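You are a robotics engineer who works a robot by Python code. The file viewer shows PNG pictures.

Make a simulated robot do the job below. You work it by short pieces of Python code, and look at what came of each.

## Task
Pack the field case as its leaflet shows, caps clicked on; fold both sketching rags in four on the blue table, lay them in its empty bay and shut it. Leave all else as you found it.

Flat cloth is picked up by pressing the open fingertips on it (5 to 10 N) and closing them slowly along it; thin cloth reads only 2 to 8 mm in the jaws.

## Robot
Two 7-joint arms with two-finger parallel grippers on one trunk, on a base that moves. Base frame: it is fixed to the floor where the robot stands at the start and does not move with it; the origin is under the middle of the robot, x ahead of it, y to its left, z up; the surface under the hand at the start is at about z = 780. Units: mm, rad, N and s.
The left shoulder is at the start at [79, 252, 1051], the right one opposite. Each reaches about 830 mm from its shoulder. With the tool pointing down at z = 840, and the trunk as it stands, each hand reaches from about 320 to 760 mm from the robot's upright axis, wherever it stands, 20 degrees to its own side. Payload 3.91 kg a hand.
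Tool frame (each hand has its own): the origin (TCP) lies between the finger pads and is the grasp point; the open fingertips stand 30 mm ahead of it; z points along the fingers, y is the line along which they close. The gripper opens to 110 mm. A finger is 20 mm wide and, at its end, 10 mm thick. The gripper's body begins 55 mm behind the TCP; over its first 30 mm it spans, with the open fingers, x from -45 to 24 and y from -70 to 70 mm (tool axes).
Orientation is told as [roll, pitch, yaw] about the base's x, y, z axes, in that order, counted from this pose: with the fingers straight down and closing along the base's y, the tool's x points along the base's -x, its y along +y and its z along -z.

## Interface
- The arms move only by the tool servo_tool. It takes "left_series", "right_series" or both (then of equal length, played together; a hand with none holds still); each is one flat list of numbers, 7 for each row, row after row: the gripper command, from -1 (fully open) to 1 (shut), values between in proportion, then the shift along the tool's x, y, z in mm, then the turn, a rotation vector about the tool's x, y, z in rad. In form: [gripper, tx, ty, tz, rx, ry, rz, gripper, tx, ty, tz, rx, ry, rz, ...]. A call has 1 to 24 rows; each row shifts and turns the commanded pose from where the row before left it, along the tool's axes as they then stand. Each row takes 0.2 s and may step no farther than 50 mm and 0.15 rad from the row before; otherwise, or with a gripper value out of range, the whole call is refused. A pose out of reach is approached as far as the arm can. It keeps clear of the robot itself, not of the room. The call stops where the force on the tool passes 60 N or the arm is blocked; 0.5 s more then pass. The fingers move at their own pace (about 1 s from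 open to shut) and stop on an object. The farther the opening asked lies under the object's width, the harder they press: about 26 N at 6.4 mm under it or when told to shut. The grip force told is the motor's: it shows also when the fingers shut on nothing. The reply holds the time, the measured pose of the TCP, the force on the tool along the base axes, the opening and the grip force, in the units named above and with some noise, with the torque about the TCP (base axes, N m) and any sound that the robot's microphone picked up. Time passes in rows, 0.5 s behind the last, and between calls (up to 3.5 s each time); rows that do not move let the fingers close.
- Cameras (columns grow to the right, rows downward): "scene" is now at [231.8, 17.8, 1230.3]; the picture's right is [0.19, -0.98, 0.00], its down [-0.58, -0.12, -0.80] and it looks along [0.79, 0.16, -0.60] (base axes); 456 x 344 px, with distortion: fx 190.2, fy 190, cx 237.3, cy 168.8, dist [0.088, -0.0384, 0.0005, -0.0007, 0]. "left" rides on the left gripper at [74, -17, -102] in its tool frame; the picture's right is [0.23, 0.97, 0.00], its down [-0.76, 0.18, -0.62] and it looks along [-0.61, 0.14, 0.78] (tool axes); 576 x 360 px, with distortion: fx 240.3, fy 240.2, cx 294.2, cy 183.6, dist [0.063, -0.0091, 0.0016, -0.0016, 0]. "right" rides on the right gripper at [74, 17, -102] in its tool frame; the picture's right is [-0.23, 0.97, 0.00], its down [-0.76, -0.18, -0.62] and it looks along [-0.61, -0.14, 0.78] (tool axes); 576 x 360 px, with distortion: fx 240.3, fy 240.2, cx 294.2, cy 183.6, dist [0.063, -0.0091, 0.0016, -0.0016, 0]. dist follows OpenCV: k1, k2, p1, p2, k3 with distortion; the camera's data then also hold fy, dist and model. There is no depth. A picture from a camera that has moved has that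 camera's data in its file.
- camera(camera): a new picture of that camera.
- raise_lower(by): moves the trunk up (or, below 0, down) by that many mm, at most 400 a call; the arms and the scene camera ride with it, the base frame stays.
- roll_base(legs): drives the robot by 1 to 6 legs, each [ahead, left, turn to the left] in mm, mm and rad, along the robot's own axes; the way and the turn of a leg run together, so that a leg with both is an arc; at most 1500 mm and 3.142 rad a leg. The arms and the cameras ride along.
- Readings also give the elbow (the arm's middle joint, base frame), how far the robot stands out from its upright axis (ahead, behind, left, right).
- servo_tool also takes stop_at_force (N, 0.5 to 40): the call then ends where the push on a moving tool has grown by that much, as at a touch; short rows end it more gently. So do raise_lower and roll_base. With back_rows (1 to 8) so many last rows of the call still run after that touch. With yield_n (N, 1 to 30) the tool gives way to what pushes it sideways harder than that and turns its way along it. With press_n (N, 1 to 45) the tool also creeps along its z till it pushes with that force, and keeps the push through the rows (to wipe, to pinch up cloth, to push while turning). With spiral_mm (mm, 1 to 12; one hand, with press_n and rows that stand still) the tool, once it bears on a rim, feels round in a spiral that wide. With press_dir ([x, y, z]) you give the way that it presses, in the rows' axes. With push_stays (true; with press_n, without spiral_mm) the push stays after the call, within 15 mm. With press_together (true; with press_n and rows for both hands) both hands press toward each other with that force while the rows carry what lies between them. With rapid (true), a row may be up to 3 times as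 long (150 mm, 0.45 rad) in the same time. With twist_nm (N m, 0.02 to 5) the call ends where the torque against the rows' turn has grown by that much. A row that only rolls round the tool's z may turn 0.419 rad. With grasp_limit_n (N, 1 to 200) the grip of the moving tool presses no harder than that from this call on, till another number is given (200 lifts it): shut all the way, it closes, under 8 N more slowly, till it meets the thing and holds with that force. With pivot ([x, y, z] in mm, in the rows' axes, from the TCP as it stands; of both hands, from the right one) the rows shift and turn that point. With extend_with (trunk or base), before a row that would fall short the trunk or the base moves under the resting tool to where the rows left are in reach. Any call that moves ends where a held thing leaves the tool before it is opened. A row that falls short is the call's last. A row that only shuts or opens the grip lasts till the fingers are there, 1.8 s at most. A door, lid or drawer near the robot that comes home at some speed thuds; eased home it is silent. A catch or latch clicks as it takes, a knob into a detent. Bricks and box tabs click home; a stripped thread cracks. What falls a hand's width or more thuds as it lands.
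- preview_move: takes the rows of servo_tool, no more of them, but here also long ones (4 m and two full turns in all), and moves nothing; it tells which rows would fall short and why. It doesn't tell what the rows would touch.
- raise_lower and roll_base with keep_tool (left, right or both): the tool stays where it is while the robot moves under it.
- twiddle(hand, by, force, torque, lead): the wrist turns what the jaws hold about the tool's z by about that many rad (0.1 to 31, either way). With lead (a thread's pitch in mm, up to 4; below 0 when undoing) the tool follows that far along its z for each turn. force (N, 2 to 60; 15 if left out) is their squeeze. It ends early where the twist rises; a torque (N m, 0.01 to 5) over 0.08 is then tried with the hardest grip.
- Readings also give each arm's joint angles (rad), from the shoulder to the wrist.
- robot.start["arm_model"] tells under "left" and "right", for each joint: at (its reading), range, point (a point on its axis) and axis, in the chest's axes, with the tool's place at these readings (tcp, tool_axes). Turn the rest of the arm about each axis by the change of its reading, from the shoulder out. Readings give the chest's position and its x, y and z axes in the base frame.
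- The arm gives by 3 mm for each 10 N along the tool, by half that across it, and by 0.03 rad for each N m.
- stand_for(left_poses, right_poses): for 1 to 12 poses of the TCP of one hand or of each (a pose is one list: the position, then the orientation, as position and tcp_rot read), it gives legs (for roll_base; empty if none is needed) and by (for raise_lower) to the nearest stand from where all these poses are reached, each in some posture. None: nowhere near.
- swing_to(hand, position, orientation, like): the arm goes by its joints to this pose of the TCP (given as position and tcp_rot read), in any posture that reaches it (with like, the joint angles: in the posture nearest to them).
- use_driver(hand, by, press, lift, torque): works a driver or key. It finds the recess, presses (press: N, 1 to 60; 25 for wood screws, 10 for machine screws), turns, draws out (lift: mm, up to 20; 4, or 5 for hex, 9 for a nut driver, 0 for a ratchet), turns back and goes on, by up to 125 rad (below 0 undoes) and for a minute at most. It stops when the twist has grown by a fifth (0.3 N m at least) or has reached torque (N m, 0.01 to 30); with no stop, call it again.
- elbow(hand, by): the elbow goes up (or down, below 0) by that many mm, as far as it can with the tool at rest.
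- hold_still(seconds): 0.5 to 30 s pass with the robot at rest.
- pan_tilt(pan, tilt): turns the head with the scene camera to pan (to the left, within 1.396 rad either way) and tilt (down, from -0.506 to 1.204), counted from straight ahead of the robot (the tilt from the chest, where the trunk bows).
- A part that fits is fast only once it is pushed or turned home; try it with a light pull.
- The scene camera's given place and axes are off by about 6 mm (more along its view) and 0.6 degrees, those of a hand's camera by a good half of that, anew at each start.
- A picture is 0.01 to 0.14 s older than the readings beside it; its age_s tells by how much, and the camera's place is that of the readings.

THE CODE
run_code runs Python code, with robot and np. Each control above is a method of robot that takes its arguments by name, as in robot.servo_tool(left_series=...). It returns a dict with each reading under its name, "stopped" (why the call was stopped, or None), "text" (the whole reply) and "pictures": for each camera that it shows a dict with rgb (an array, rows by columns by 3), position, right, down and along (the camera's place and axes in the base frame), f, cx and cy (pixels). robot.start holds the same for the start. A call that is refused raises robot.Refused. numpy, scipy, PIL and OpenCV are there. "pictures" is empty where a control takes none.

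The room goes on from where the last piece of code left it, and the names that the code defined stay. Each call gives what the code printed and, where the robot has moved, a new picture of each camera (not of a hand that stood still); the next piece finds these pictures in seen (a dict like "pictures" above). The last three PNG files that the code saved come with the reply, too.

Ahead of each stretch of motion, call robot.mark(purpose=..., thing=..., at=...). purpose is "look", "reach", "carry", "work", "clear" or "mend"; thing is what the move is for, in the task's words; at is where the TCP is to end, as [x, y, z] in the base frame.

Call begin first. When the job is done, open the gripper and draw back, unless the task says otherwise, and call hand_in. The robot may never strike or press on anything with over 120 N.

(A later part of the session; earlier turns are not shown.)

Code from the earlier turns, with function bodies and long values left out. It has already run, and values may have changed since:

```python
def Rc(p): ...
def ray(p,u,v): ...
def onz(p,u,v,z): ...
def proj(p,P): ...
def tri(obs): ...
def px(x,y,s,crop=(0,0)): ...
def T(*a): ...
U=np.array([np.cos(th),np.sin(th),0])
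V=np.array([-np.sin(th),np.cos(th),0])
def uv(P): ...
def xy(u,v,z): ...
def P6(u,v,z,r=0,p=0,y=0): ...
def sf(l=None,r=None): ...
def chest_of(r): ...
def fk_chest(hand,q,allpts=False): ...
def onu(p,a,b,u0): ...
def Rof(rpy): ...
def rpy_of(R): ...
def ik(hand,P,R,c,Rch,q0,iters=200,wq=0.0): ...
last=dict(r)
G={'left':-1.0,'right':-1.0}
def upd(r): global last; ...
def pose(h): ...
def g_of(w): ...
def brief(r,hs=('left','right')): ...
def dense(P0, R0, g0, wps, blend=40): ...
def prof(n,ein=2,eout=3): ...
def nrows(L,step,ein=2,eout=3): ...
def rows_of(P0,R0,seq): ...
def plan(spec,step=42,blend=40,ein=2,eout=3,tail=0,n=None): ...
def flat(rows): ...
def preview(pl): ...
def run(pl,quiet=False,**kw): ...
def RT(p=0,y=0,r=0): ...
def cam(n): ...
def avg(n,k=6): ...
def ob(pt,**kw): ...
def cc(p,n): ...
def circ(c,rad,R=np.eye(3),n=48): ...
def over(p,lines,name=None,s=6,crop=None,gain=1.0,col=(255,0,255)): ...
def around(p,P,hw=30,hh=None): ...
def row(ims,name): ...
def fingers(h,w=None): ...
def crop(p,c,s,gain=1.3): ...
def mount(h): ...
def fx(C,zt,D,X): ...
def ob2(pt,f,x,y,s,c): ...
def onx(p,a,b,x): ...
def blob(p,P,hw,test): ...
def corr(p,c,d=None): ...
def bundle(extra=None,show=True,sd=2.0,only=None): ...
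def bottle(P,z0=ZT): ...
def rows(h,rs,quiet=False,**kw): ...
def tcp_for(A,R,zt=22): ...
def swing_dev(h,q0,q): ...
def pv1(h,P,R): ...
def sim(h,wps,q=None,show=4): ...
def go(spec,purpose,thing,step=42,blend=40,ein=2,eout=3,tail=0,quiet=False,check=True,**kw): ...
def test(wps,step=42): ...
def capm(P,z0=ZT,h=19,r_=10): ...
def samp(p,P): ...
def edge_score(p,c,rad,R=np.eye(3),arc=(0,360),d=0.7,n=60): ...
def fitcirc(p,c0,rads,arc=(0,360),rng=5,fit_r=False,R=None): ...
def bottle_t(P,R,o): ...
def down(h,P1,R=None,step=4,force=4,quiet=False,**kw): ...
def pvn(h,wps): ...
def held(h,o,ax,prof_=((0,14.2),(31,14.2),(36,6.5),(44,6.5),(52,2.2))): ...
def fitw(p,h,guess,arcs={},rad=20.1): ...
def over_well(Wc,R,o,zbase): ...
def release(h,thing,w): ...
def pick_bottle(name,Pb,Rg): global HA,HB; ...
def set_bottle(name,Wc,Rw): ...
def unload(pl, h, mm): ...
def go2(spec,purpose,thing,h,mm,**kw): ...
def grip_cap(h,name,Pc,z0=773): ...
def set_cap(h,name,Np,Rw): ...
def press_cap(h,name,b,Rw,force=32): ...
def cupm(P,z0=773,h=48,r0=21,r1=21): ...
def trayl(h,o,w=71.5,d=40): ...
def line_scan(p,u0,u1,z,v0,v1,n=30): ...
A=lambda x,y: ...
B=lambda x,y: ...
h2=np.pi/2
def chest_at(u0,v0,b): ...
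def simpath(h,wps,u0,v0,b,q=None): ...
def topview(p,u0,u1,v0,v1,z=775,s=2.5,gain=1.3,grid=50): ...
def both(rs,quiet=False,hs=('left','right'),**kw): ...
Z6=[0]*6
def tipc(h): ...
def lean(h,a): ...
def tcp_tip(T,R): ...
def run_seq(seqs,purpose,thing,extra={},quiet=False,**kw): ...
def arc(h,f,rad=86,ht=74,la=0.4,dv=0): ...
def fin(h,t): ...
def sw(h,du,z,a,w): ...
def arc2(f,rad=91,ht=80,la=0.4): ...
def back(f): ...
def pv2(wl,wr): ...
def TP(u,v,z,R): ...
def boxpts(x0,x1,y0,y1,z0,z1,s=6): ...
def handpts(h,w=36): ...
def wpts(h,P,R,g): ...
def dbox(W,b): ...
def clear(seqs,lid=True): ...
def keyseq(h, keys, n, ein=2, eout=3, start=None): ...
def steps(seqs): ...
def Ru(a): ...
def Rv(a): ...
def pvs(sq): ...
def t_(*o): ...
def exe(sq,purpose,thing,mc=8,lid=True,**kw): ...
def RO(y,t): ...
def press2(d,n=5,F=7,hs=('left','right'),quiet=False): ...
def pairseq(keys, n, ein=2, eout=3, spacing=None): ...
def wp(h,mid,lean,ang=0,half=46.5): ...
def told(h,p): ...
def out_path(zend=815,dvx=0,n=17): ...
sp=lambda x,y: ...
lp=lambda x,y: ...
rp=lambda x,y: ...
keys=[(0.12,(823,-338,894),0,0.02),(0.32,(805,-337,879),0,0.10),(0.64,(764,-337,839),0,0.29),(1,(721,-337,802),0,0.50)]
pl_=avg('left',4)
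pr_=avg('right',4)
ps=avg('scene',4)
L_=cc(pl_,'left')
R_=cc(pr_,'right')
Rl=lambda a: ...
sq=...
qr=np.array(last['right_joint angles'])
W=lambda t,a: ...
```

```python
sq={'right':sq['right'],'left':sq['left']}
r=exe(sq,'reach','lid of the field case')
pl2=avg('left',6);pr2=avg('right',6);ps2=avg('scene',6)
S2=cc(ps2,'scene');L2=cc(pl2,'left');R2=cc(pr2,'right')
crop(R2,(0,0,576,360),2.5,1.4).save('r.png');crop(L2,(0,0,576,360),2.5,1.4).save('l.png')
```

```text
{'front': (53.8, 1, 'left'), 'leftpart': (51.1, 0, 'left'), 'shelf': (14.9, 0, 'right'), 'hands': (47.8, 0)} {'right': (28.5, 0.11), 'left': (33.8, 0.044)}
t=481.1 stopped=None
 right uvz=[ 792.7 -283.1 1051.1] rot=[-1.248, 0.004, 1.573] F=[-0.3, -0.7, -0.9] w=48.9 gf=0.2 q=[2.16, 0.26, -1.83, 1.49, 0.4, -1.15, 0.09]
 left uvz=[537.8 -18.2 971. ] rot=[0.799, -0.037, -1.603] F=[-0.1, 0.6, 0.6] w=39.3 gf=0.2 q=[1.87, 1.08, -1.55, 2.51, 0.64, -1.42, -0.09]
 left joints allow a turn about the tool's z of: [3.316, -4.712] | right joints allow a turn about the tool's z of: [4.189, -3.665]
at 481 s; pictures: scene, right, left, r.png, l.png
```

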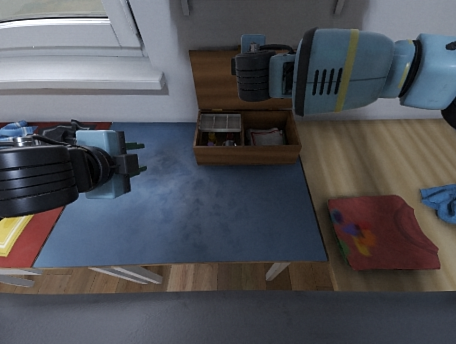

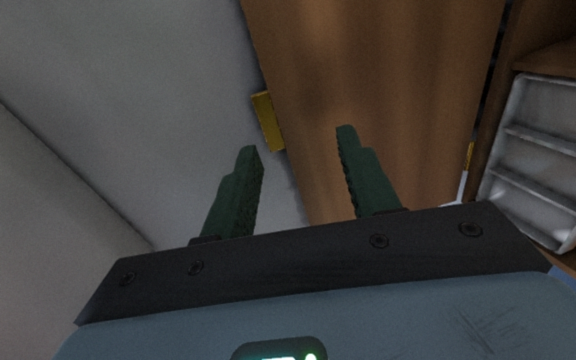

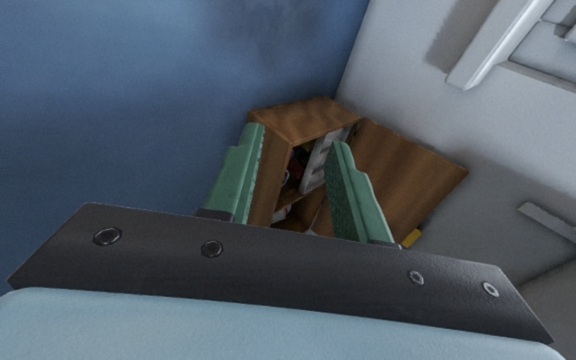

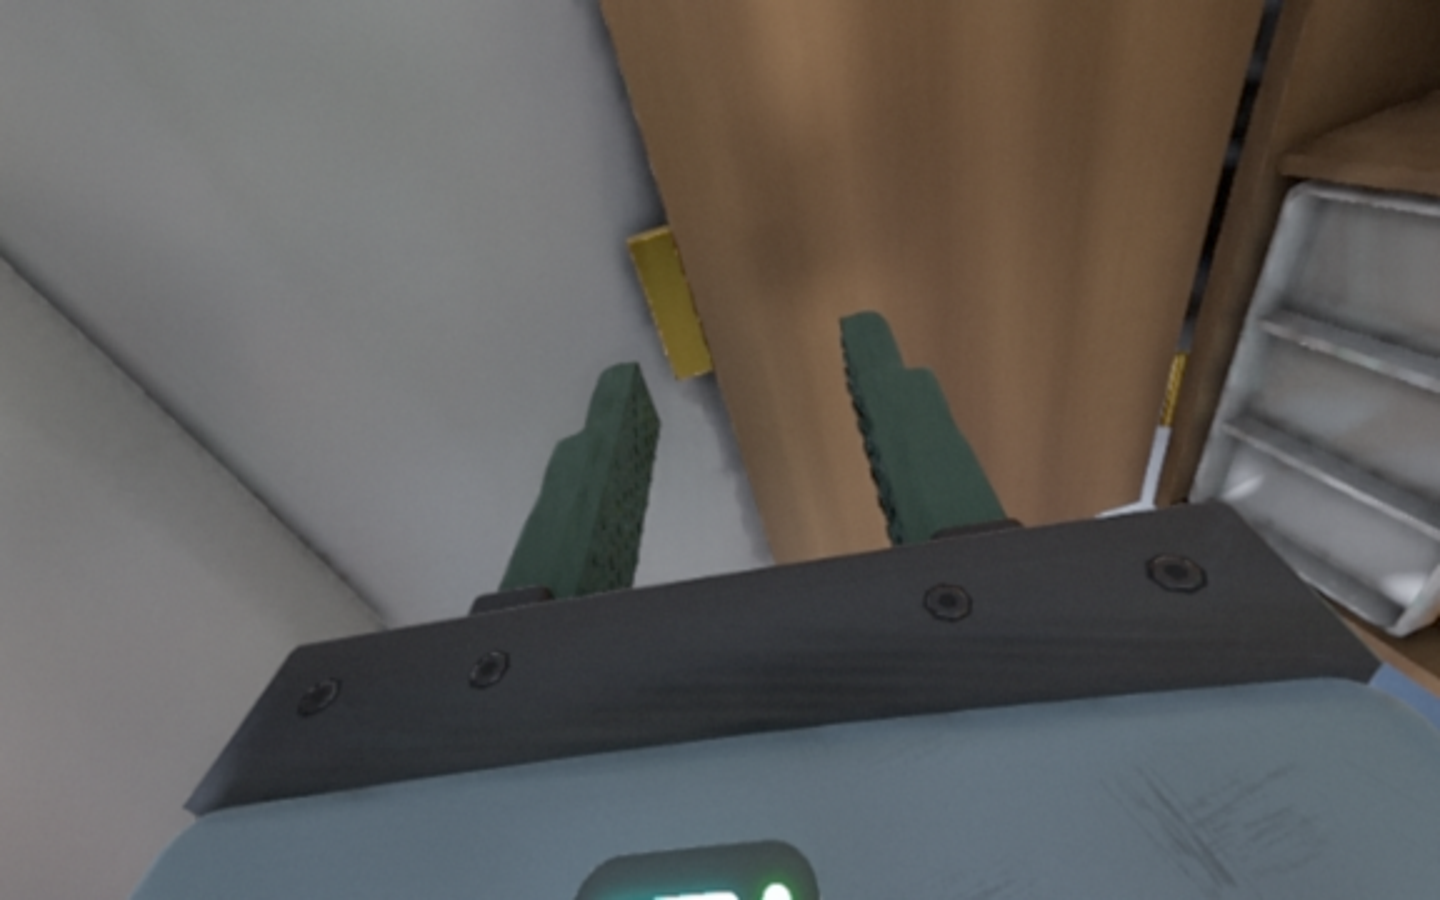

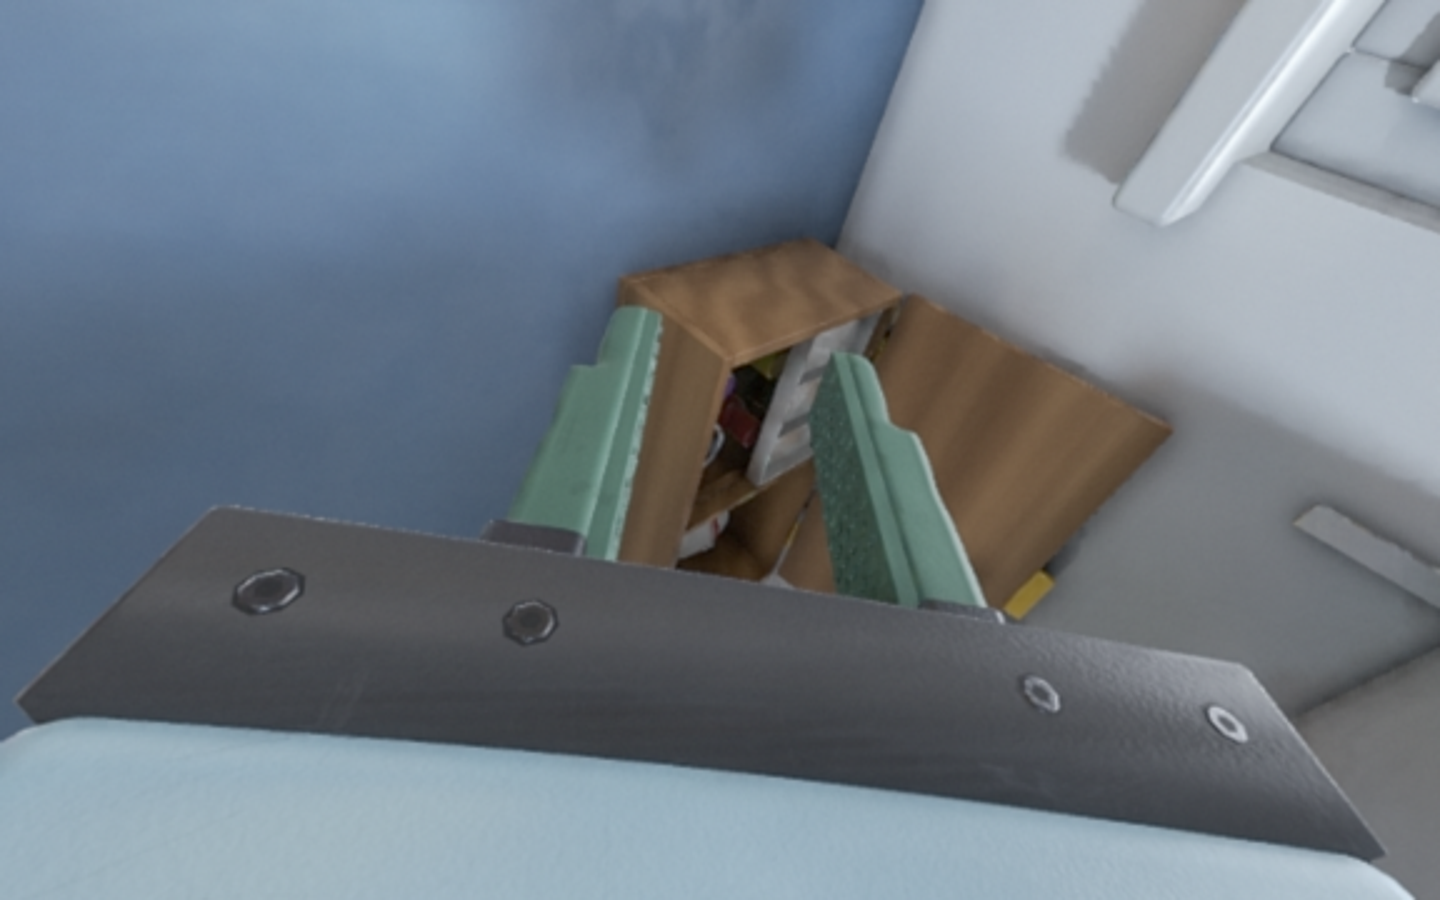

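```python
row([crop(R2,(230,70,310,170),8,1.8),crop(L2,(385,210,445,260),14,1.5)],'h.png')
crop(S2,(130,0,360,135),5,1.3).save('s.png')
print('table back edge',[uv(onz(L2,x/2.5,y/2.5,775)) for x,y in[(921,0),(880,120),(838,248)]])
print('scene table back edge',[uv(onz(S2,x,y,775)) for x,y in[(150,122.5),(180,122.5),(320,121)]])
```

```text
table back edge [array([876.8,  42.2, 775. ]), array([878.9, -22.8, 775. ]), array([ 884.4, -114.6,  775. ])]
scene table back edge [array([876.4,  99.6, 775. ]), array([877.9, -16.8, 775. ]), array([ 881.8, -576. ,  775. ])]
at 481 s; pictures: h.png, s.png
```

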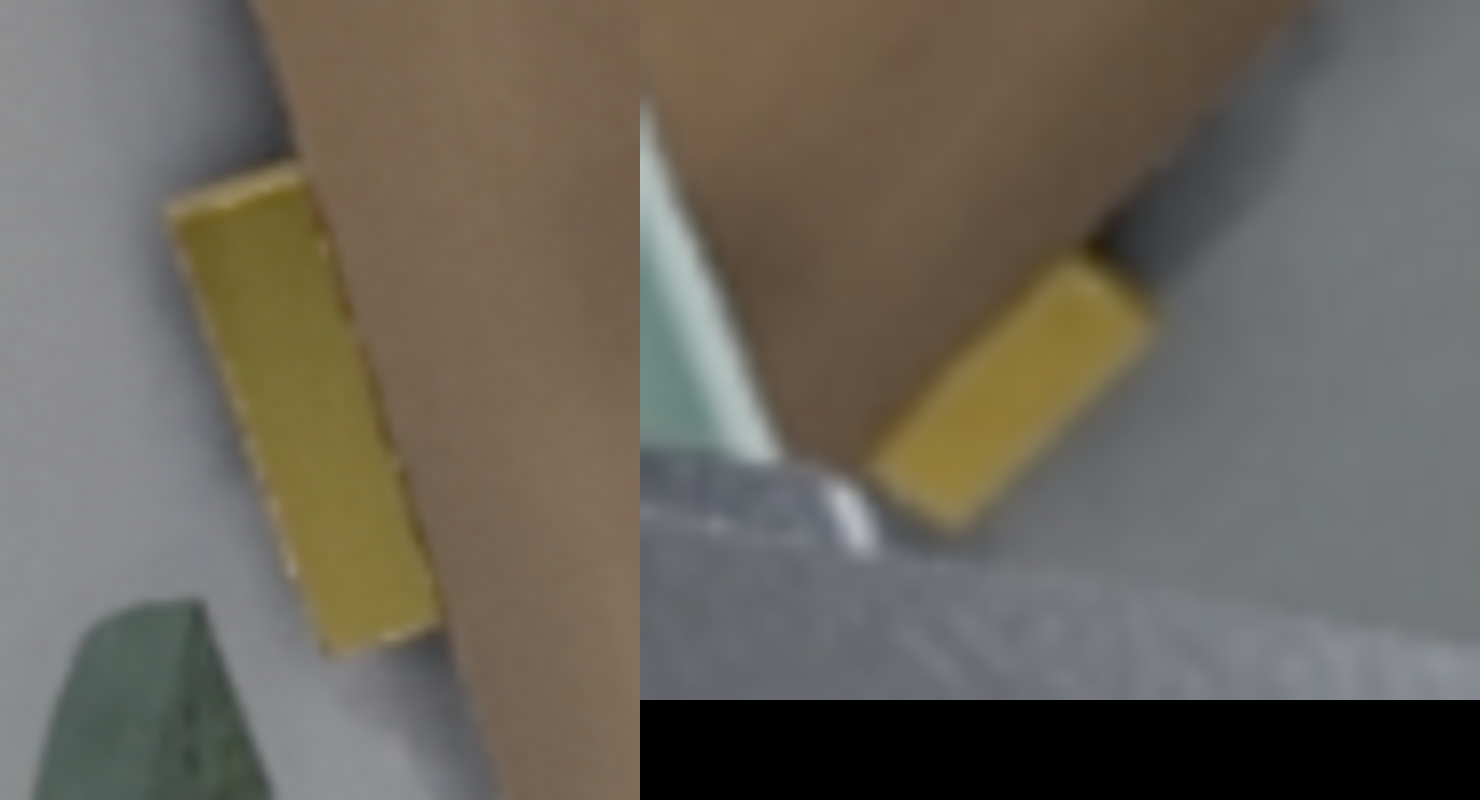

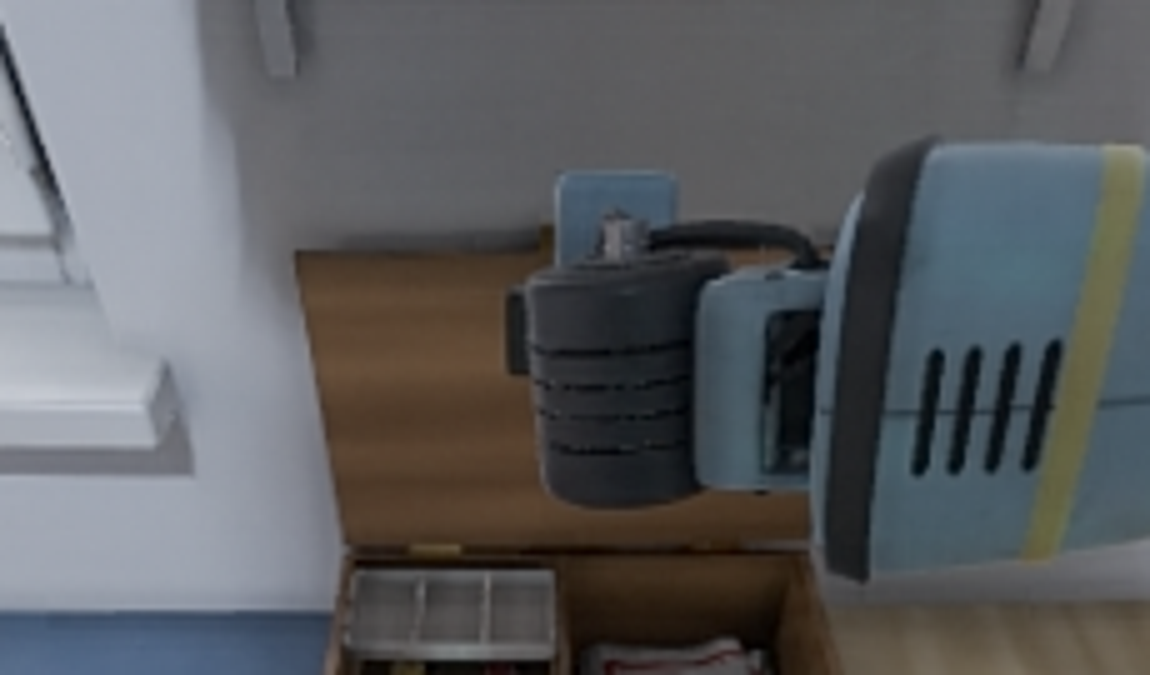

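```python
rp=lambda x,y:(R2,230+x/8,70+y/8);lp=lambda x,y:(L2,385+(x-640)/14,210+y/14);sp=lambda x,y:(S2,130+x/5,y/5)
lq=lambda x,y:(L2,x/2.5,y/2.5);rq=lambda x,y:(R2,x/2.5,y/2.5)
print('tab top left',t_(rp(326,657),lp(1150,332)),t_(rp(326,657),sp(541,227)),t_(lp(1150,332),sp(541,227)))
print('tab top right',t_(rp(170,222),lp(958,535)))
print('tab root left',t_(rp(440,622),lp(1080,262)))
print('tab root right',t_(rp(311,180),lp(872,468)))
print('lid top left corner',t_(lq(1171,431),sp(296,253)))
print('lid bottom left corner',t_(lq(912,298),sp(345,542)))
print('bracket bottom front left',t_(lq(1295,523),sp(270,78)))
print('sill lower back corner',t_(lq(1114,203),sp(178,415)))
print('sill front corners',t_(lq(1162,225),sp(157,408)))
for u in(875,880,885,890,895):
    print(u,[uv(onu(*rp(x,y),u)).round(1).tolist() for x,y in[(170,222),(326,657),(311,180),(440,622),(252,0),(503,800)]])
print(uv(R2['position']),uv(L2['position']),uv(S2['position']),uv(tipc('right')))
```

```text
tab top left (array([ 885.6, -252.5, 1051.6]), [1.8, 1.8]) (array([ 884.2, -250.4, 1050. ]), [4.2, 4.2]) (array([ 878.5, -248. , 1048.9]), [0.6, 0.6])
tab top right (array([ 887.1, -302.4, 1052.2]), [1.8, 1.8])
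tab root left (array([ 886.6, -250.9, 1038.9]), [0.7, 0.7])
tab root right (array([ 886.4, -302. , 1038.1]), [1.4, 1.4])
lid top left corner (array([ 878. , -108.1, 1035.7]), [1.1, 1.1])
lid bottom left corner (array([ 855.8, -107.9,  860.5]), [1.7, 1.7])
bracket bottom front left (array([ 875.3, -115.2, 1111.6]), [3.1, 3.1])
sill lower back corner (array([876.5, -12.5, 938.4]), [0.8, 0.8])
sill front corners (array([844.2, -11.1, 966.2]), [4.3, 4.3])
875 [[875.0, -305.7, 1054.9], [875.0, -258.2, 1054.3], [875.0, -305.2, 1041.2], [875.0, -257.3, 1041.3], [875.0, -321.0, 1041.7], [875.0, -232.4, 1040.1]]
880 [[880.0, -304.3, 1054.5], [880.0, -255.4, 1053.9], [880.0, -303.7, 1040.5], [880.0, -254.5, 1040.6], [880.0, -319.9, 1041.0], [880.0, -229.0, 1039.3]]
885 [[885.0, -302.8, 1054.1], [885.0, -252.7, 1053.5], [885.0, -302.3, 1039.7], [885.0, -251.7, 1039.8], [885.0, -318.9, 1040.3], [885.0, -225.5, 1038.5]]
890 [[890.0, -301.4, 1053.7], [890.0, -249.9, 1053.1], [890.0, -300.8, 1039.0], [890.0, -249.0, 1039.1], [890.0, -317.9, 1039.5], [890.0, -222.1, 1037.7]]
895 [[895.0, -299.9, 1053.3], [895.0, -247.1, 1052.7], [895.0, -299.3, 1038.2], [895.0, -246.2, 1038.3], [895.0, -316.8, 1038.8], [895.0, -218.6, 1037.0]]
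[ 691.9 -359.1 1069. ] [ 460.5   56.8 1023. ] [ 277.  -242.1 1291.2] [ 821.2 -283.1 1041.6]
at 481 s; pictures: none, as the robot has not moved
```

```python
VT=-277.5
def Rs(s): return Rv(-(h2-s))@RO(h2,0)
def upper(u,z,s,w):
    c=np.array([u,z])-np.array([np.sin(s),np.cos(s)])*w/2
    R=Rs(s);return (tcp_tip(xy(c[0],VT,c[1]),R),R,g_of(w))
def tips_now():
    P,R=pose('right');w=last['right_width'];T=P+R[:,2]*30;n=R[:,1]*np.sign(R[2,1])
    return uv(T+n*w/2),uv(T-n*w/2)
P,R,g=upper(868,1067,0.37,70)
sq={'right':keyseq('right',[(1,tuple(uv(P+R[:,2]*30)),R,70)],4,1,1)}
r=exe(sq,'reach','lid of the field case',mc=5);print(tips_now())
pr3=avg('right',6);R3=cc(pr3,'right');pl3=avg('left',6);L3=cc(pl3,'left')
crop(R3,(180,60,400,240),6,1.9).save('r.png')
```

```text
{'shelf': (29.8, 3, 'right'), 'lid': (33.2, 3, 'right')} {'right': (11.9, 0.016)}
t=482.3 stopped=None
 right uvz=[ 828.  -277.2 1044.9] rot=[-1.205, -0.004, 1.569] F=[0.0, -0.4, -0.9] w=69.7 gf=0.1 q=[2.14, 0.19, -1.83, 1.29, 0.49, -1.03, 0.02]
 right joints allow a turn about the tool's z of: [4.189, -3.491]
(array([ 868.5, -277.3, 1066.7]), array([ 843.6, -277. , 1001.6]))
at 482 s; pictures: scene, right, r.png
```

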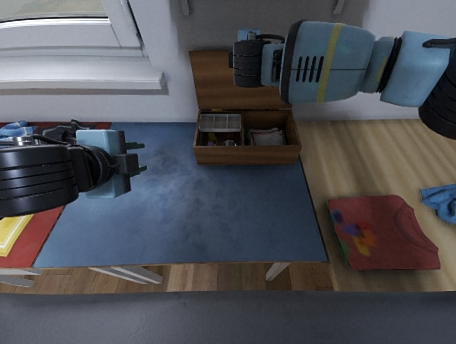

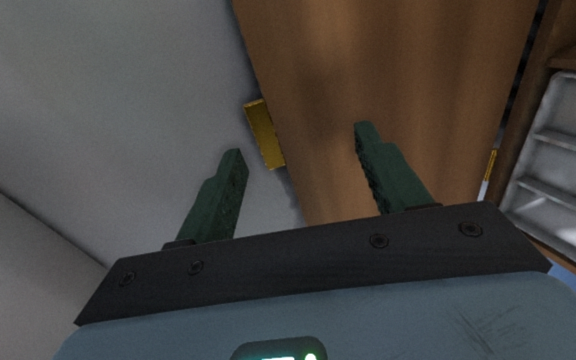

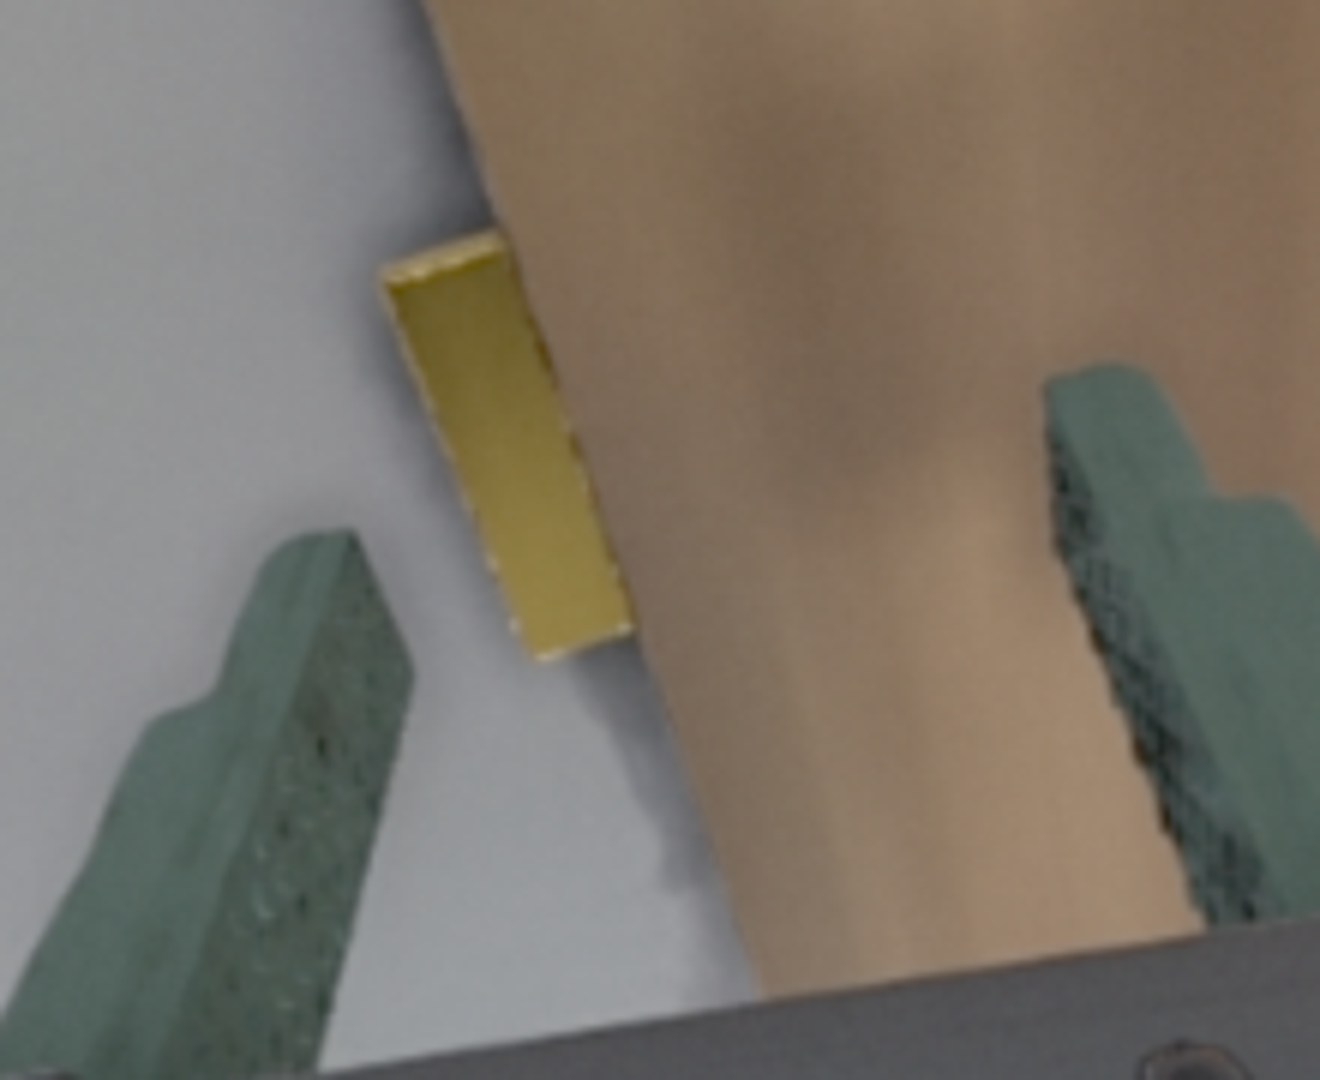

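```python
r3=lambda x,y:(R3,180+x/6,60+y/6)
print('top left',t_(rp(326,657),r3(537,662)))
print('top right',t_(rp(170,222),r3(386,285)),t_(rp(166,210),r3(380,270)))
print('root left',t_(rp(440,622),r3(632,627)))
print('root right',t_(rp(311,180),r3(512,250)))
for u in(875,880,885,890,895):
    a=[uv(onu(*r3(x,y),u)).round(1) for x,y in[(386,285),(537,662),(380,270),(512,250),(632,627)]]
    b=[uv(onu(*rp(x,y),u)).round(1) for x,y in[(170,222),(326,657),(166,210),(311,180),(440,622)]]
    print(u,[x[1:].tolist() for x in a],'width',a[1][1]-a[0][1]);print('   ',[x[1:].tolist() for x in b],b[1][1]-b[0][1])
up,lo=tips_now()
for t in(up,lo):
    print([np.round((np.array(px(R3,xy(t[0],t[1]+d,t[2])))-[180,60])*6) for d in(-10,10)])
```

```text
top left (array([ 878.7, -256.1, 1053.8]), [0.2, 0.2])
top right (array([ 899.7, -298.6, 1052.9]), [0.1, 0.1]) (array([ 926.5, -292.1, 1050.8]), [0.1, 0.1])
root left (array([ 881.8, -253.5, 1040.4]), [0.1, 0.1])
root right (array([ 882.5, -302.9, 1040.2]), [0.1, 0.1])
875 [[-306.4, 1054.8], [-258.5, 1054.0], [-307.9, 1054.8], [-305.3, 1041.6], [-257.9, 1041.6]] width 47.89999999999998
    [[-305.7, 1054.9], [-258.2, 1054.3], [-306.8, 1054.9], [-305.2, 1041.2], [-257.3, 1041.3]] 47.5
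880 [[-304.8, 1054.4], [-255.3, 1053.6], [-306.4, 1054.4], [-303.7, 1040.7], [-254.6, 1040.7]] width 49.5
    [[-304.3, 1054.5], [-255.4, 1053.9], [-305.4, 1054.5], [-303.7, 1040.5], [-254.5, 1040.6]] 48.900000000000006
885 [[-303.2, 1054.0], [-252.1, 1053.1], [-304.9, 1054.0], [-302.1, 1039.9], [-251.4, 1039.9]] width 51.099999999999994
    [[-302.8, 1054.1], [-252.7, 1053.5], [-304.0, 1054.1], [-302.3, 1039.7], [-251.7, 1039.8]] 50.10000000000002
890 [[-301.6, 1053.6], [-248.9, 1052.7], [-303.3, 1053.6], [-300.4, 1039.0], [-248.2, 1039.0]] width 52.70000000000002
    [[-301.4, 1053.7], [-249.9, 1053.1], [-302.6, 1053.7], [-300.8, 1039.0], [-249.0, 1039.1]] 51.49999999999997
895 [[-300.0, 1053.2], [-245.7, 1052.3], [-301.8, 1053.2], [-298.8, 1038.2], [-245.0, 1038.2]] width 54.30000000000001
    [[-299.9, 1053.3], [-247.1, 1052.7], [-301.1, 1053.3], [-299.3, 1038.2], [-246.2, 1038.3]] 52.79999999999998
Traceback (most recent call last):
  File "code195", line 12, in <module>
    print([np.round((np.array(px(R3,xy(t[0],t[1]+d,t[2])))-[180,60])*6) for d in(-10,10)])
                              ~~^^^^^^^^^^^^^^^^^^^^^^^^^
TypeError: px() missing 1 required positional argument: 's'
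at 482 s; pictures: none, as the robot has not moved
```

```python
seq=[upper(u,z,0.37,70) for u,z in[(877,1062),(883,1059.5),(886.5,1058),(890,1056.5)]]
r=exe({'right':seq},'reach','lid of the field case',mc=0,stop_at_force=2.5);print(tips_now())
pr3=avg('right',6);R4=cc(pr3,'right')
crop(R4,(180,60,400,240),6,1.9).save('r.png')
```

```text
{'shelf': (31.1, 0, 'right'), 'lid': (9.5, 3, 'right')} {'right': (9.6, 0.006)}
t=483.8 stopped=None
 right uvz=[ 849.4 -277.1 1035.2] rot=[-1.205, -0.002, 1.57] F=[-0.3, -0.3, -0.9] w=69.7 gf=0.1 q=[2.11, 0.14, -1.83, 1.16, 0.48, -0.96, -0.01]
 right joints allow a turn about the tool's z of: [4.189, -3.491]
(array([ 889.9, -277.2, 1057. ]), array([ 864.9, -277. ,  991.9]))
at 484 s; pictures: scene, right, r.png
```

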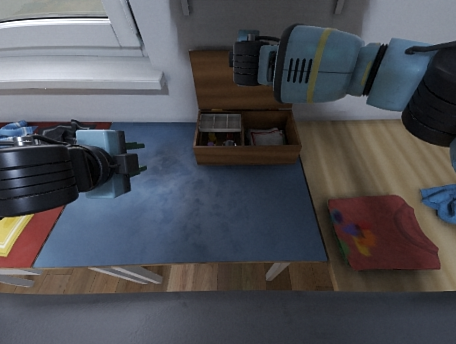

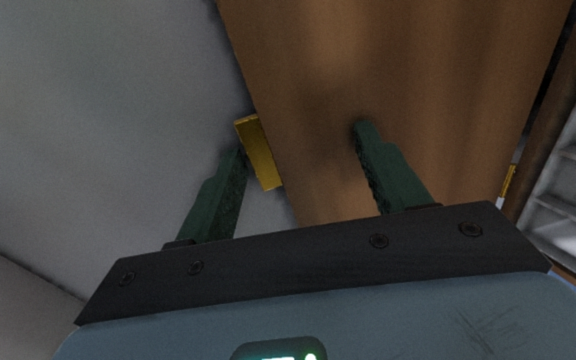

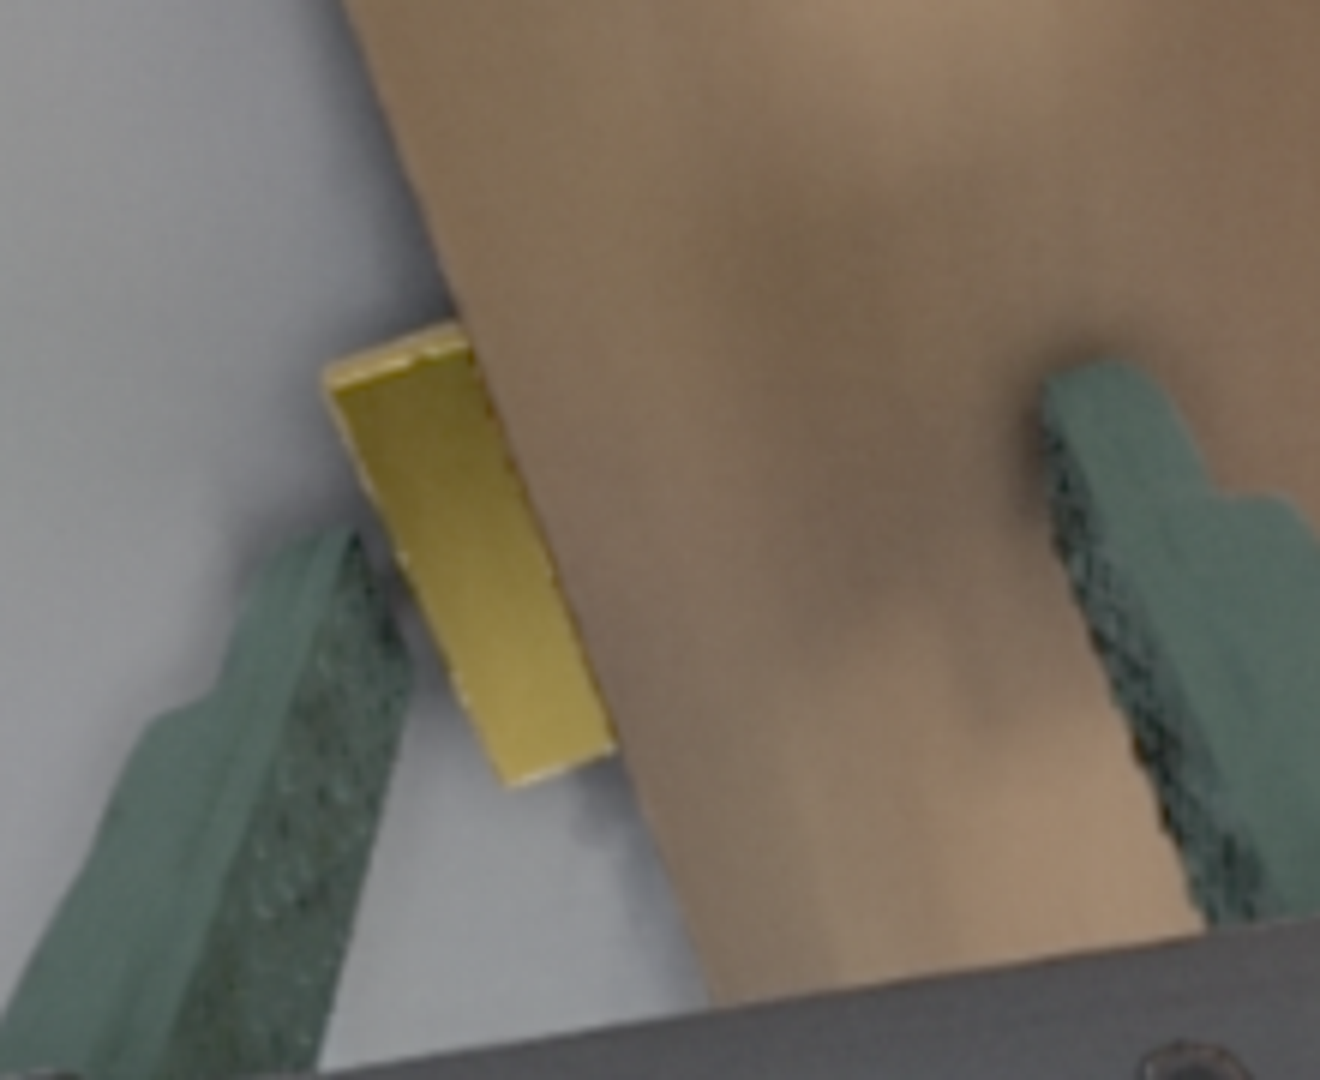

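```python
r4=lambda x,y:(R4,180+x/6,60+y/6)
print('top left',t_(rp(326,657),r3(537,662),r4(508,789)))
print('top right',t_(rp(170,222),r3(386,285),r4(331,390)))
print('root left',t_(rp(440,622),r3(632,627),r4(616,750)))
print('root right',t_(rp(311,180),r3(512,250),r4(474,346)))
for u in(875,880,885,890,895):
    a=[uv(onu(*r4(x,y),u)).round(1) for x,y in[(331,390),(508,789),(323,372),(474,346),(616,750),(356,532),(413,668)]]
    print(u,[x[1:].tolist() for x in a],'width',round(a[1][1]-a[0][1],1),'finger',round(a[6][1]-a[5][1],1))
```

```text
top left (array([ 877.7, -256.7, 1053.9]), [0.2, 0.2, 0.0])
top right (array([ 879.8, -304.6, 1054.5]), [0.2, 0.3, 0.1])
root left (array([ 877.1, -256.2, 1041.1]), [0.2, 0.2, 0.1])
root right (array([ 877.7, -304.5, 1041.1]), [0.2, 0.1, 0.2])
875 [[-306.4, 1054.7], [-258.7, 1053.9], [-308.1, 1054.7], [-305.5, 1041.5], [-257.8, 1041.5], [-293.1, 1057.7], [-277.2, 1058.0]] width 47.7 finger 15.9
880 [[-304.5, 1054.6], [-254.9, 1053.8], [-306.3, 1054.6], [-303.7, 1040.9], [-254.0, 1040.8], [-290.7, 1057.7], [-274.2, 1058.0]] width 49.6 finger 16.5
885 [[-302.6, 1054.5], [-251.2, 1053.7], [-304.5, 1054.5], [-301.8, 1040.3], [-250.2, 1040.2], [-288.3, 1057.7], [-271.2, 1058.1]] width 51.4 finger 17.1
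890 [[-300.8, 1054.4], [-247.4, 1053.6], [-302.7, 1054.4], [-299.9, 1039.7], [-246.4, 1039.6], [-285.9, 1057.8], [-268.2, 1058.1]] width 53.4 finger 17.7
895 [[-298.9, 1054.3], [-243.7, 1053.5], [-300.9, 1054.3], [-298.0, 1039.1], [-242.6, 1039.0], [-283.5, 1057.8], [-265.2, 1058.1]] width 55.2 finger 18.3
at 484 s; pictures: none, as the robot has not moved
```

```python
P,R=pose('right');g=G['right']
dn=[float(a) for a in R.T@np.array([0,0,-1.0])]
st=lambda du,dz:[g]+[float(a) for a in R.T@(du*U+np.array([0,0,dz]))]+[0,0,0]
robot.mark(purpose='work',thing='lid of the field case',at=[float(a) for a in P-32*U-np.array([0,0,4])])
r=rows('right',[st(0,-4),st(0,0),st(0,0),st(0,0),st(-3,0.4),st(-6,0.7),st(-8,0.6),st(-8,0.3),st(-7,0),st(0,0),st(0,0)],press_n=4,press_dir=dn)
print(tips_now(),r.get('right_mean force'))
pr3=avg('right',6);R5=cc(pr3,'right');ps3=avg('scene',4)
crop(R5,(180,60,400,240),6,1.9).save('r.png')
```

```text
t=486.1 stopped=None
 right uvz=[ 817.2 -276.9 1031.1] rot=[-1.213, 0.0, 1.569] F=[0.0, -0.7, 4.0] w=70.8 gf=2.2 q=[2.11, 0.21, -1.82, 1.34, 0.43, -1.07, 0.05]
 right joints allow a turn about the tool's z of: [4.189, -3.491]
(array([ 857.7, -277. , 1053.8]), array([ 832.9, -277. ,  987.4])) [-0.02, -0.65, 4.39]
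at 486 s; pictures: scene, right, r.png
```

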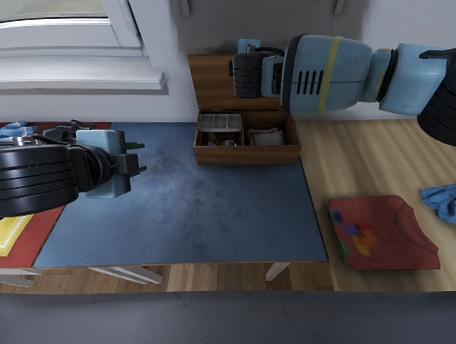

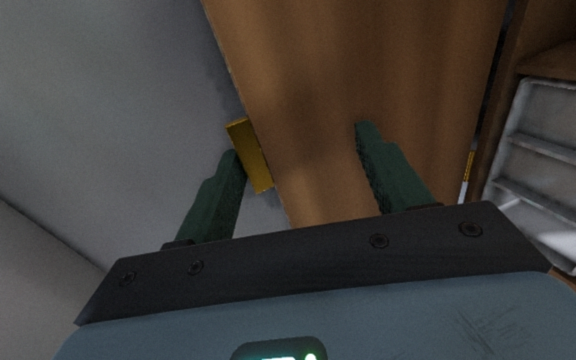

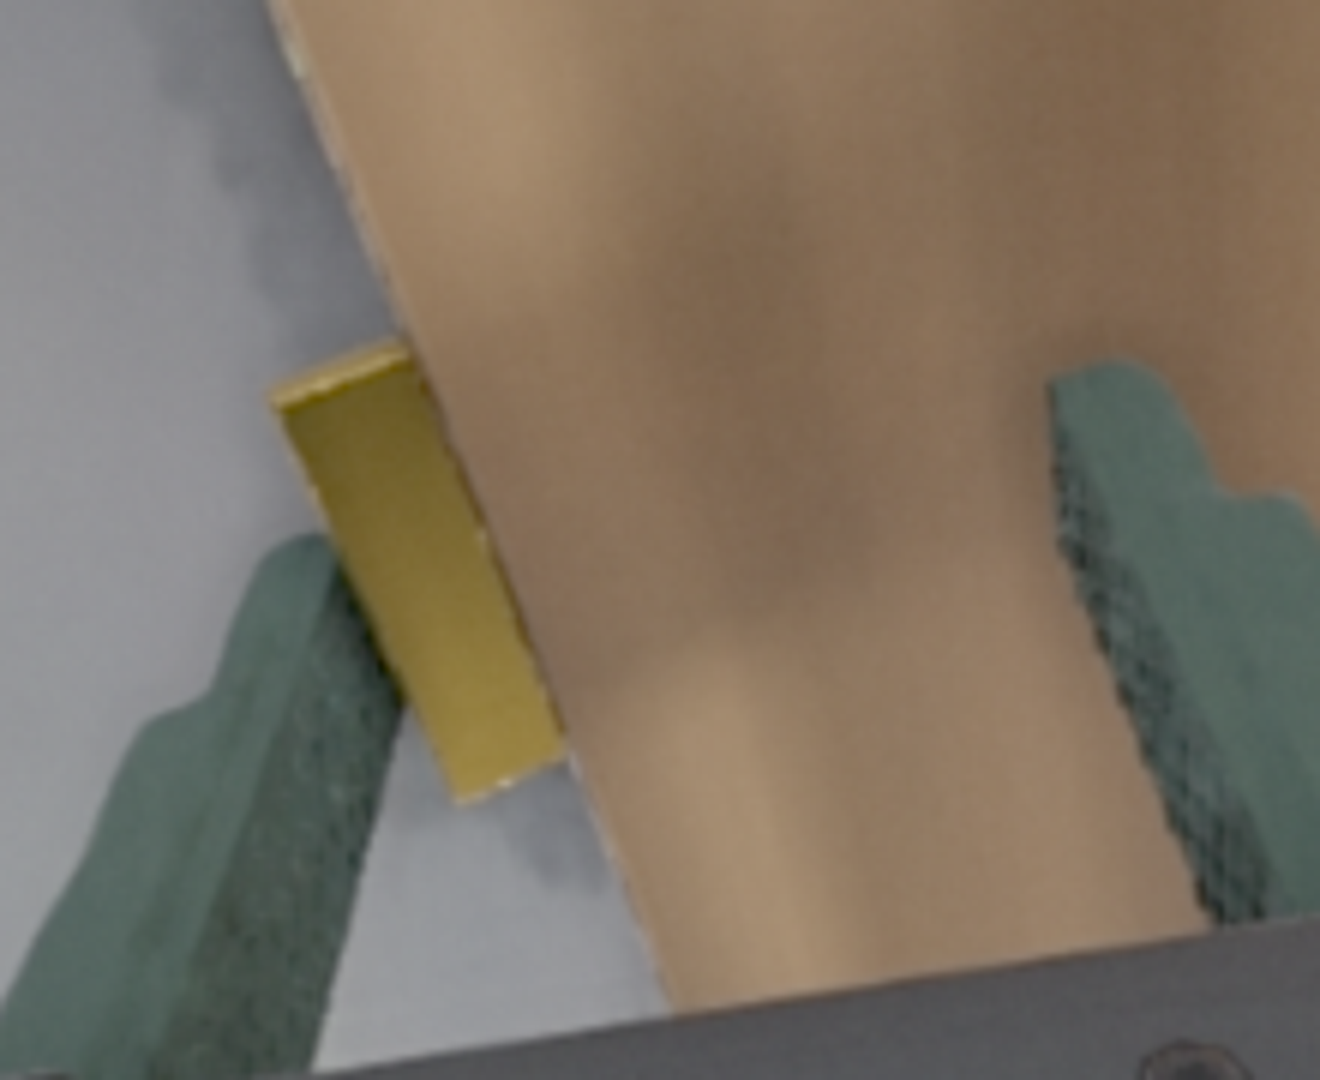

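```python
def onv(p,a,b,v0):
    d=ray(p,a,b);o=np.array(p['position']);return o+d*(v0-o@V)/(d@V)
r5=lambda x,y:(R5,180+x/6,60+y/6)
VL,VR=-255.6,-304.7
print('open: ',uv(onv(*r4(508,789),VL)),uv(onv(*r4(331,390),VR)),uv(onv(*r4(616,750),VL)),uv(onv(*r4(323,372),VR)))
print('now:  ',uv(onv(*r5(461,806),VL)),uv(onv(*r5(277,412),VR)),uv(onv(*r5(567,760),VL)),uv(onv(*r5(268,394),VR)))
row([crop(R2,(440,120,500,190),10,1.9),crop(R5,(440,130,500,200),10,1.9),crop(R4,(480,140,540,210),10,1.9)],'h.png')
crop(R5,(215,105,285,200),11,1.9).save('r.png')
```

```text
open:  [ 879.1 -255.6 1053.8] [ 879.5 -304.7 1054.6] [ 877.8 -255.6 1041.1] [ 884.4 -304.7 1054.5]
now:   [ 847.2 -255.6 1055.7] [ 846.5 -304.7 1056.2] [ 847.4 -255.6 1042.9] [ 851.5 -304.7 1056.4]
at 486 s; pictures: h.png, r.png
```

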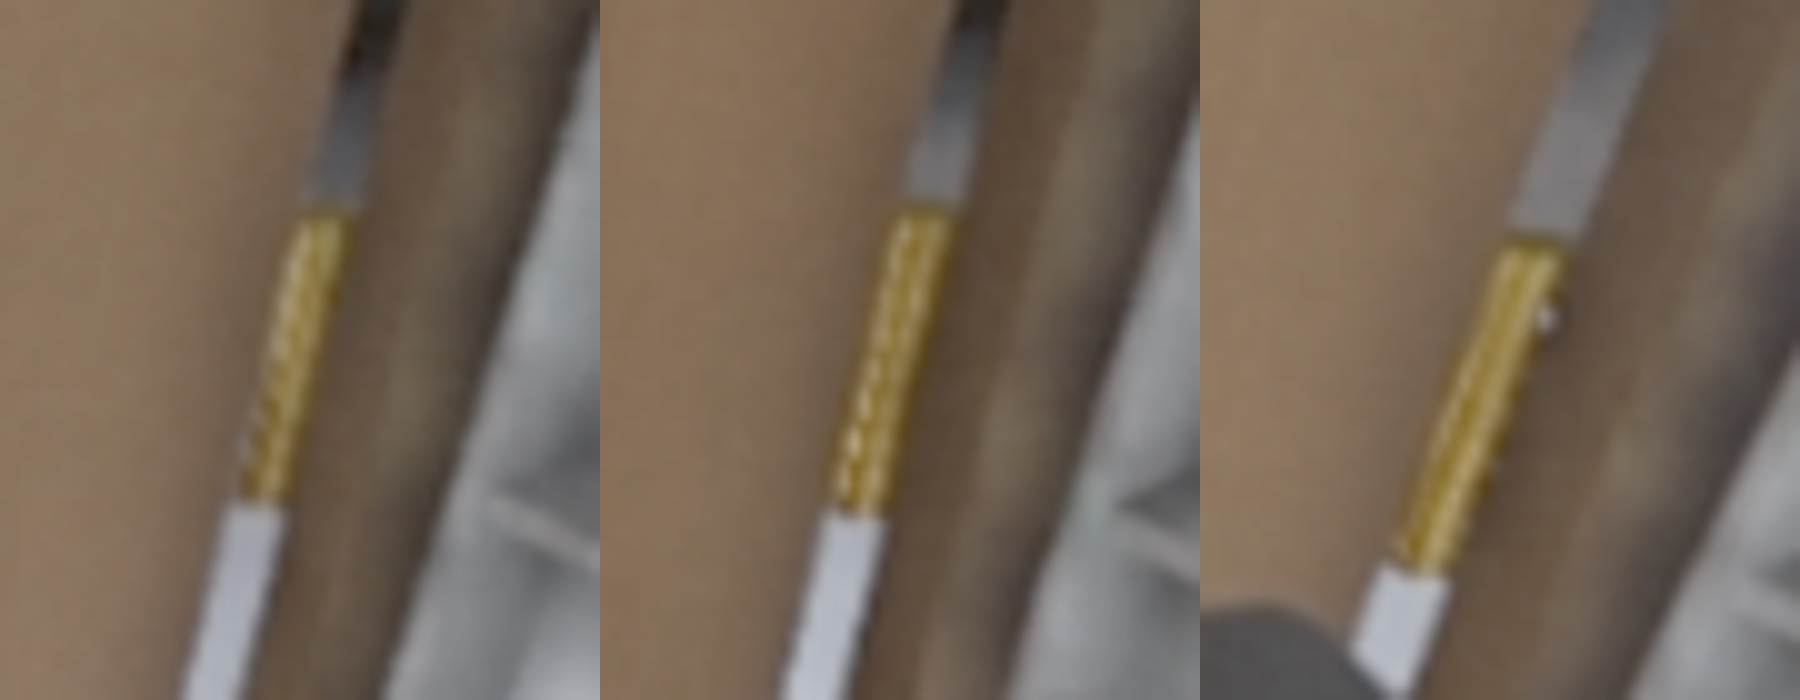

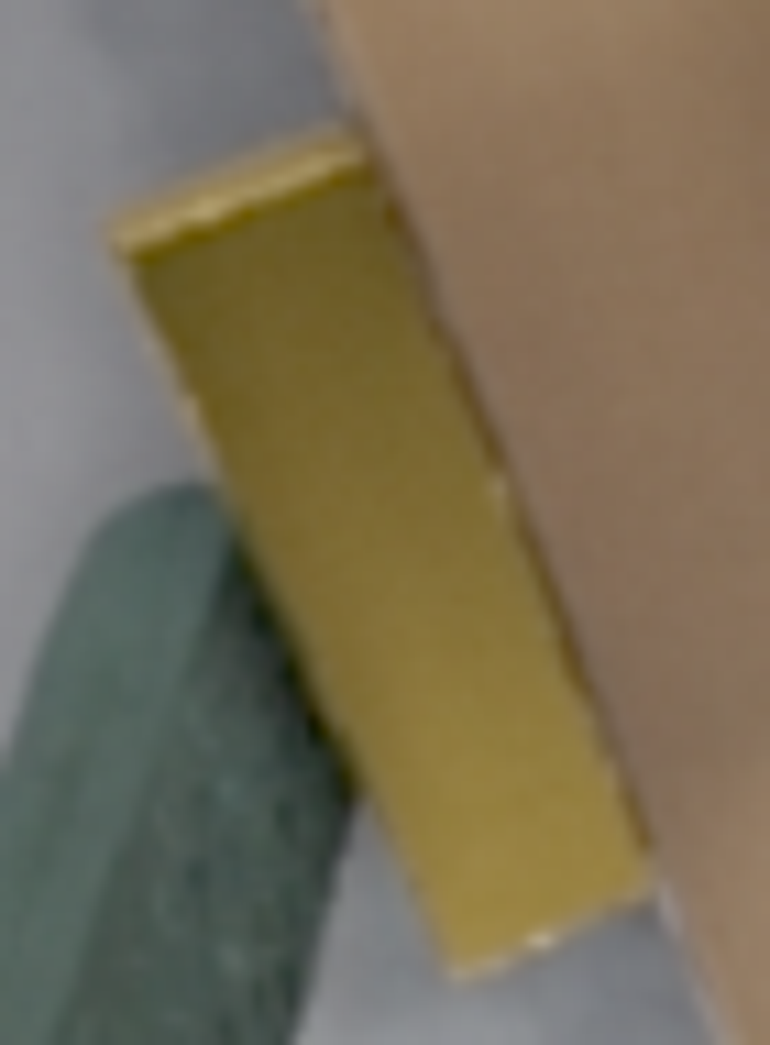

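```python
a=lambda x,y:(R2,440+x/10,120+y/10);b=lambda x,y:(R5,440+(x-600)/10,130+y/10);c=lambda x,y:(R4,480+(x-1200)/10,140+y/10)
print('hinge',t_(a(330,212),b(928,210),c(1538,242)),t_(a(260,503),b(858,512),c(1422,572)))
H=np.array([850.5,863.0])
def lidpts(phi):
    o=[(r,t) for r in np.arange(60,180,0.5) for t in(-5.5,4.5)]+[(179.5,t) for t in np.arange(-5.5,4.6,.5)]+[(r,t) for r in np.arange(179.5,193.1,.5) for t in(-3,2)]+[(193,t) for t in np.arange(-3,2.1,.5)]
    o=np.array(o);return H+o[:,:1]*np.array([-np.cos(phi),np.sin(phi)])+o[:,1:]*np.array([np.sin(phi),np.cos(phi)])
def straddle(deg,s,dl,cu,cl=0,ahead=0):
    phi=np.radians(deg);p=lidpts(phi);d=np.array([np.cos(s),-np.sin(s)]);n=np.array([np.sin(s),np.cos(s)])
    tip=H+193*np.array([-np.cos(phi),np.sin(phi)])+2*np.array([np.sin(phi),np.cos(phi)])
    D=tip@d+dl;m=p@d<=D+ahead;hi=(p[m]@n).max()+cu;lo=(p[m]@n).min()-cl
    C=D*d+hi*n;return C,hi-lo,C-n*(hi-lo)
for deg,dl in((90,6),(83,6),(76,6),(68,9),(60,11),(50,11),(40,11),(30,10),(20,9),(10,9),(0,9)):
    C,w,Lo=straddle(deg,0.36,dl,3,0,0);print(deg,C.round(1),round(w,1),Lo.round(1),'r_low',round(float((Lo-H)@[-np.cos(np.radians(deg)),np.sin(np.radians(deg))]),1),round(straddle(deg,0.36,dl,3,0,3)[1],1))
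print(straddle(90,0.358,6,0),tips_now())
```

```text
hinge (array([ 853.3, -200.6,  860.5]), [0.1, 0.2, 0.2]) (array([ 851.9, -165.5,  861.3]), [0.3, 0.3, 0.1])
90 [ 859.2 1056.7] 39.8 [ 845.2 1019.4] r_low 156.4 47.8
83 [ 835.6 1055.5] 30.4 [ 824.9 1027. ] r_low 165.9 36.2
76 [ 812.4 1051.4] 24.5 [ 803.8 1028.5] r_low 171.9 29.1
68 [ 789.5 1042.3] 23.5 [ 781.2 1020.3] r_low 171.8 26.8
60 [ 767.1 1030.1] 21.5 [ 759.5 1010. ] r_low 172.8 24.0
50 [ 739.3 1011.1] 17.6 [733.1 994.6] r_low 176.2 19.3
40 [715.3 987.5] 14.7 [710.1 973.7] r_low 178.7 15.7
30 [694.8 960.5] 9.6 [691.4 951.5] r_low 182.1 12.7
20 [679.3 930.6] 8.1 [676.5 923. ] r_low 184.1 8.1
10 [670.8 899.7] 9.6 [667.5 890.7] r_low 185.1 10.1
0 [668.2 867.8] 11.0 [664.3 857.5] r_low 186.2 14.8
(array([ 858.1, 1053.9]), np.float64(37.28219451808059), array([ 845.1, 1019. ])) (array([ 857.7, -277. , 1053.8]), array([ 832.9, -277. ,  987.4]))
at 486 s; pictures: none, as the robot has not moved
```

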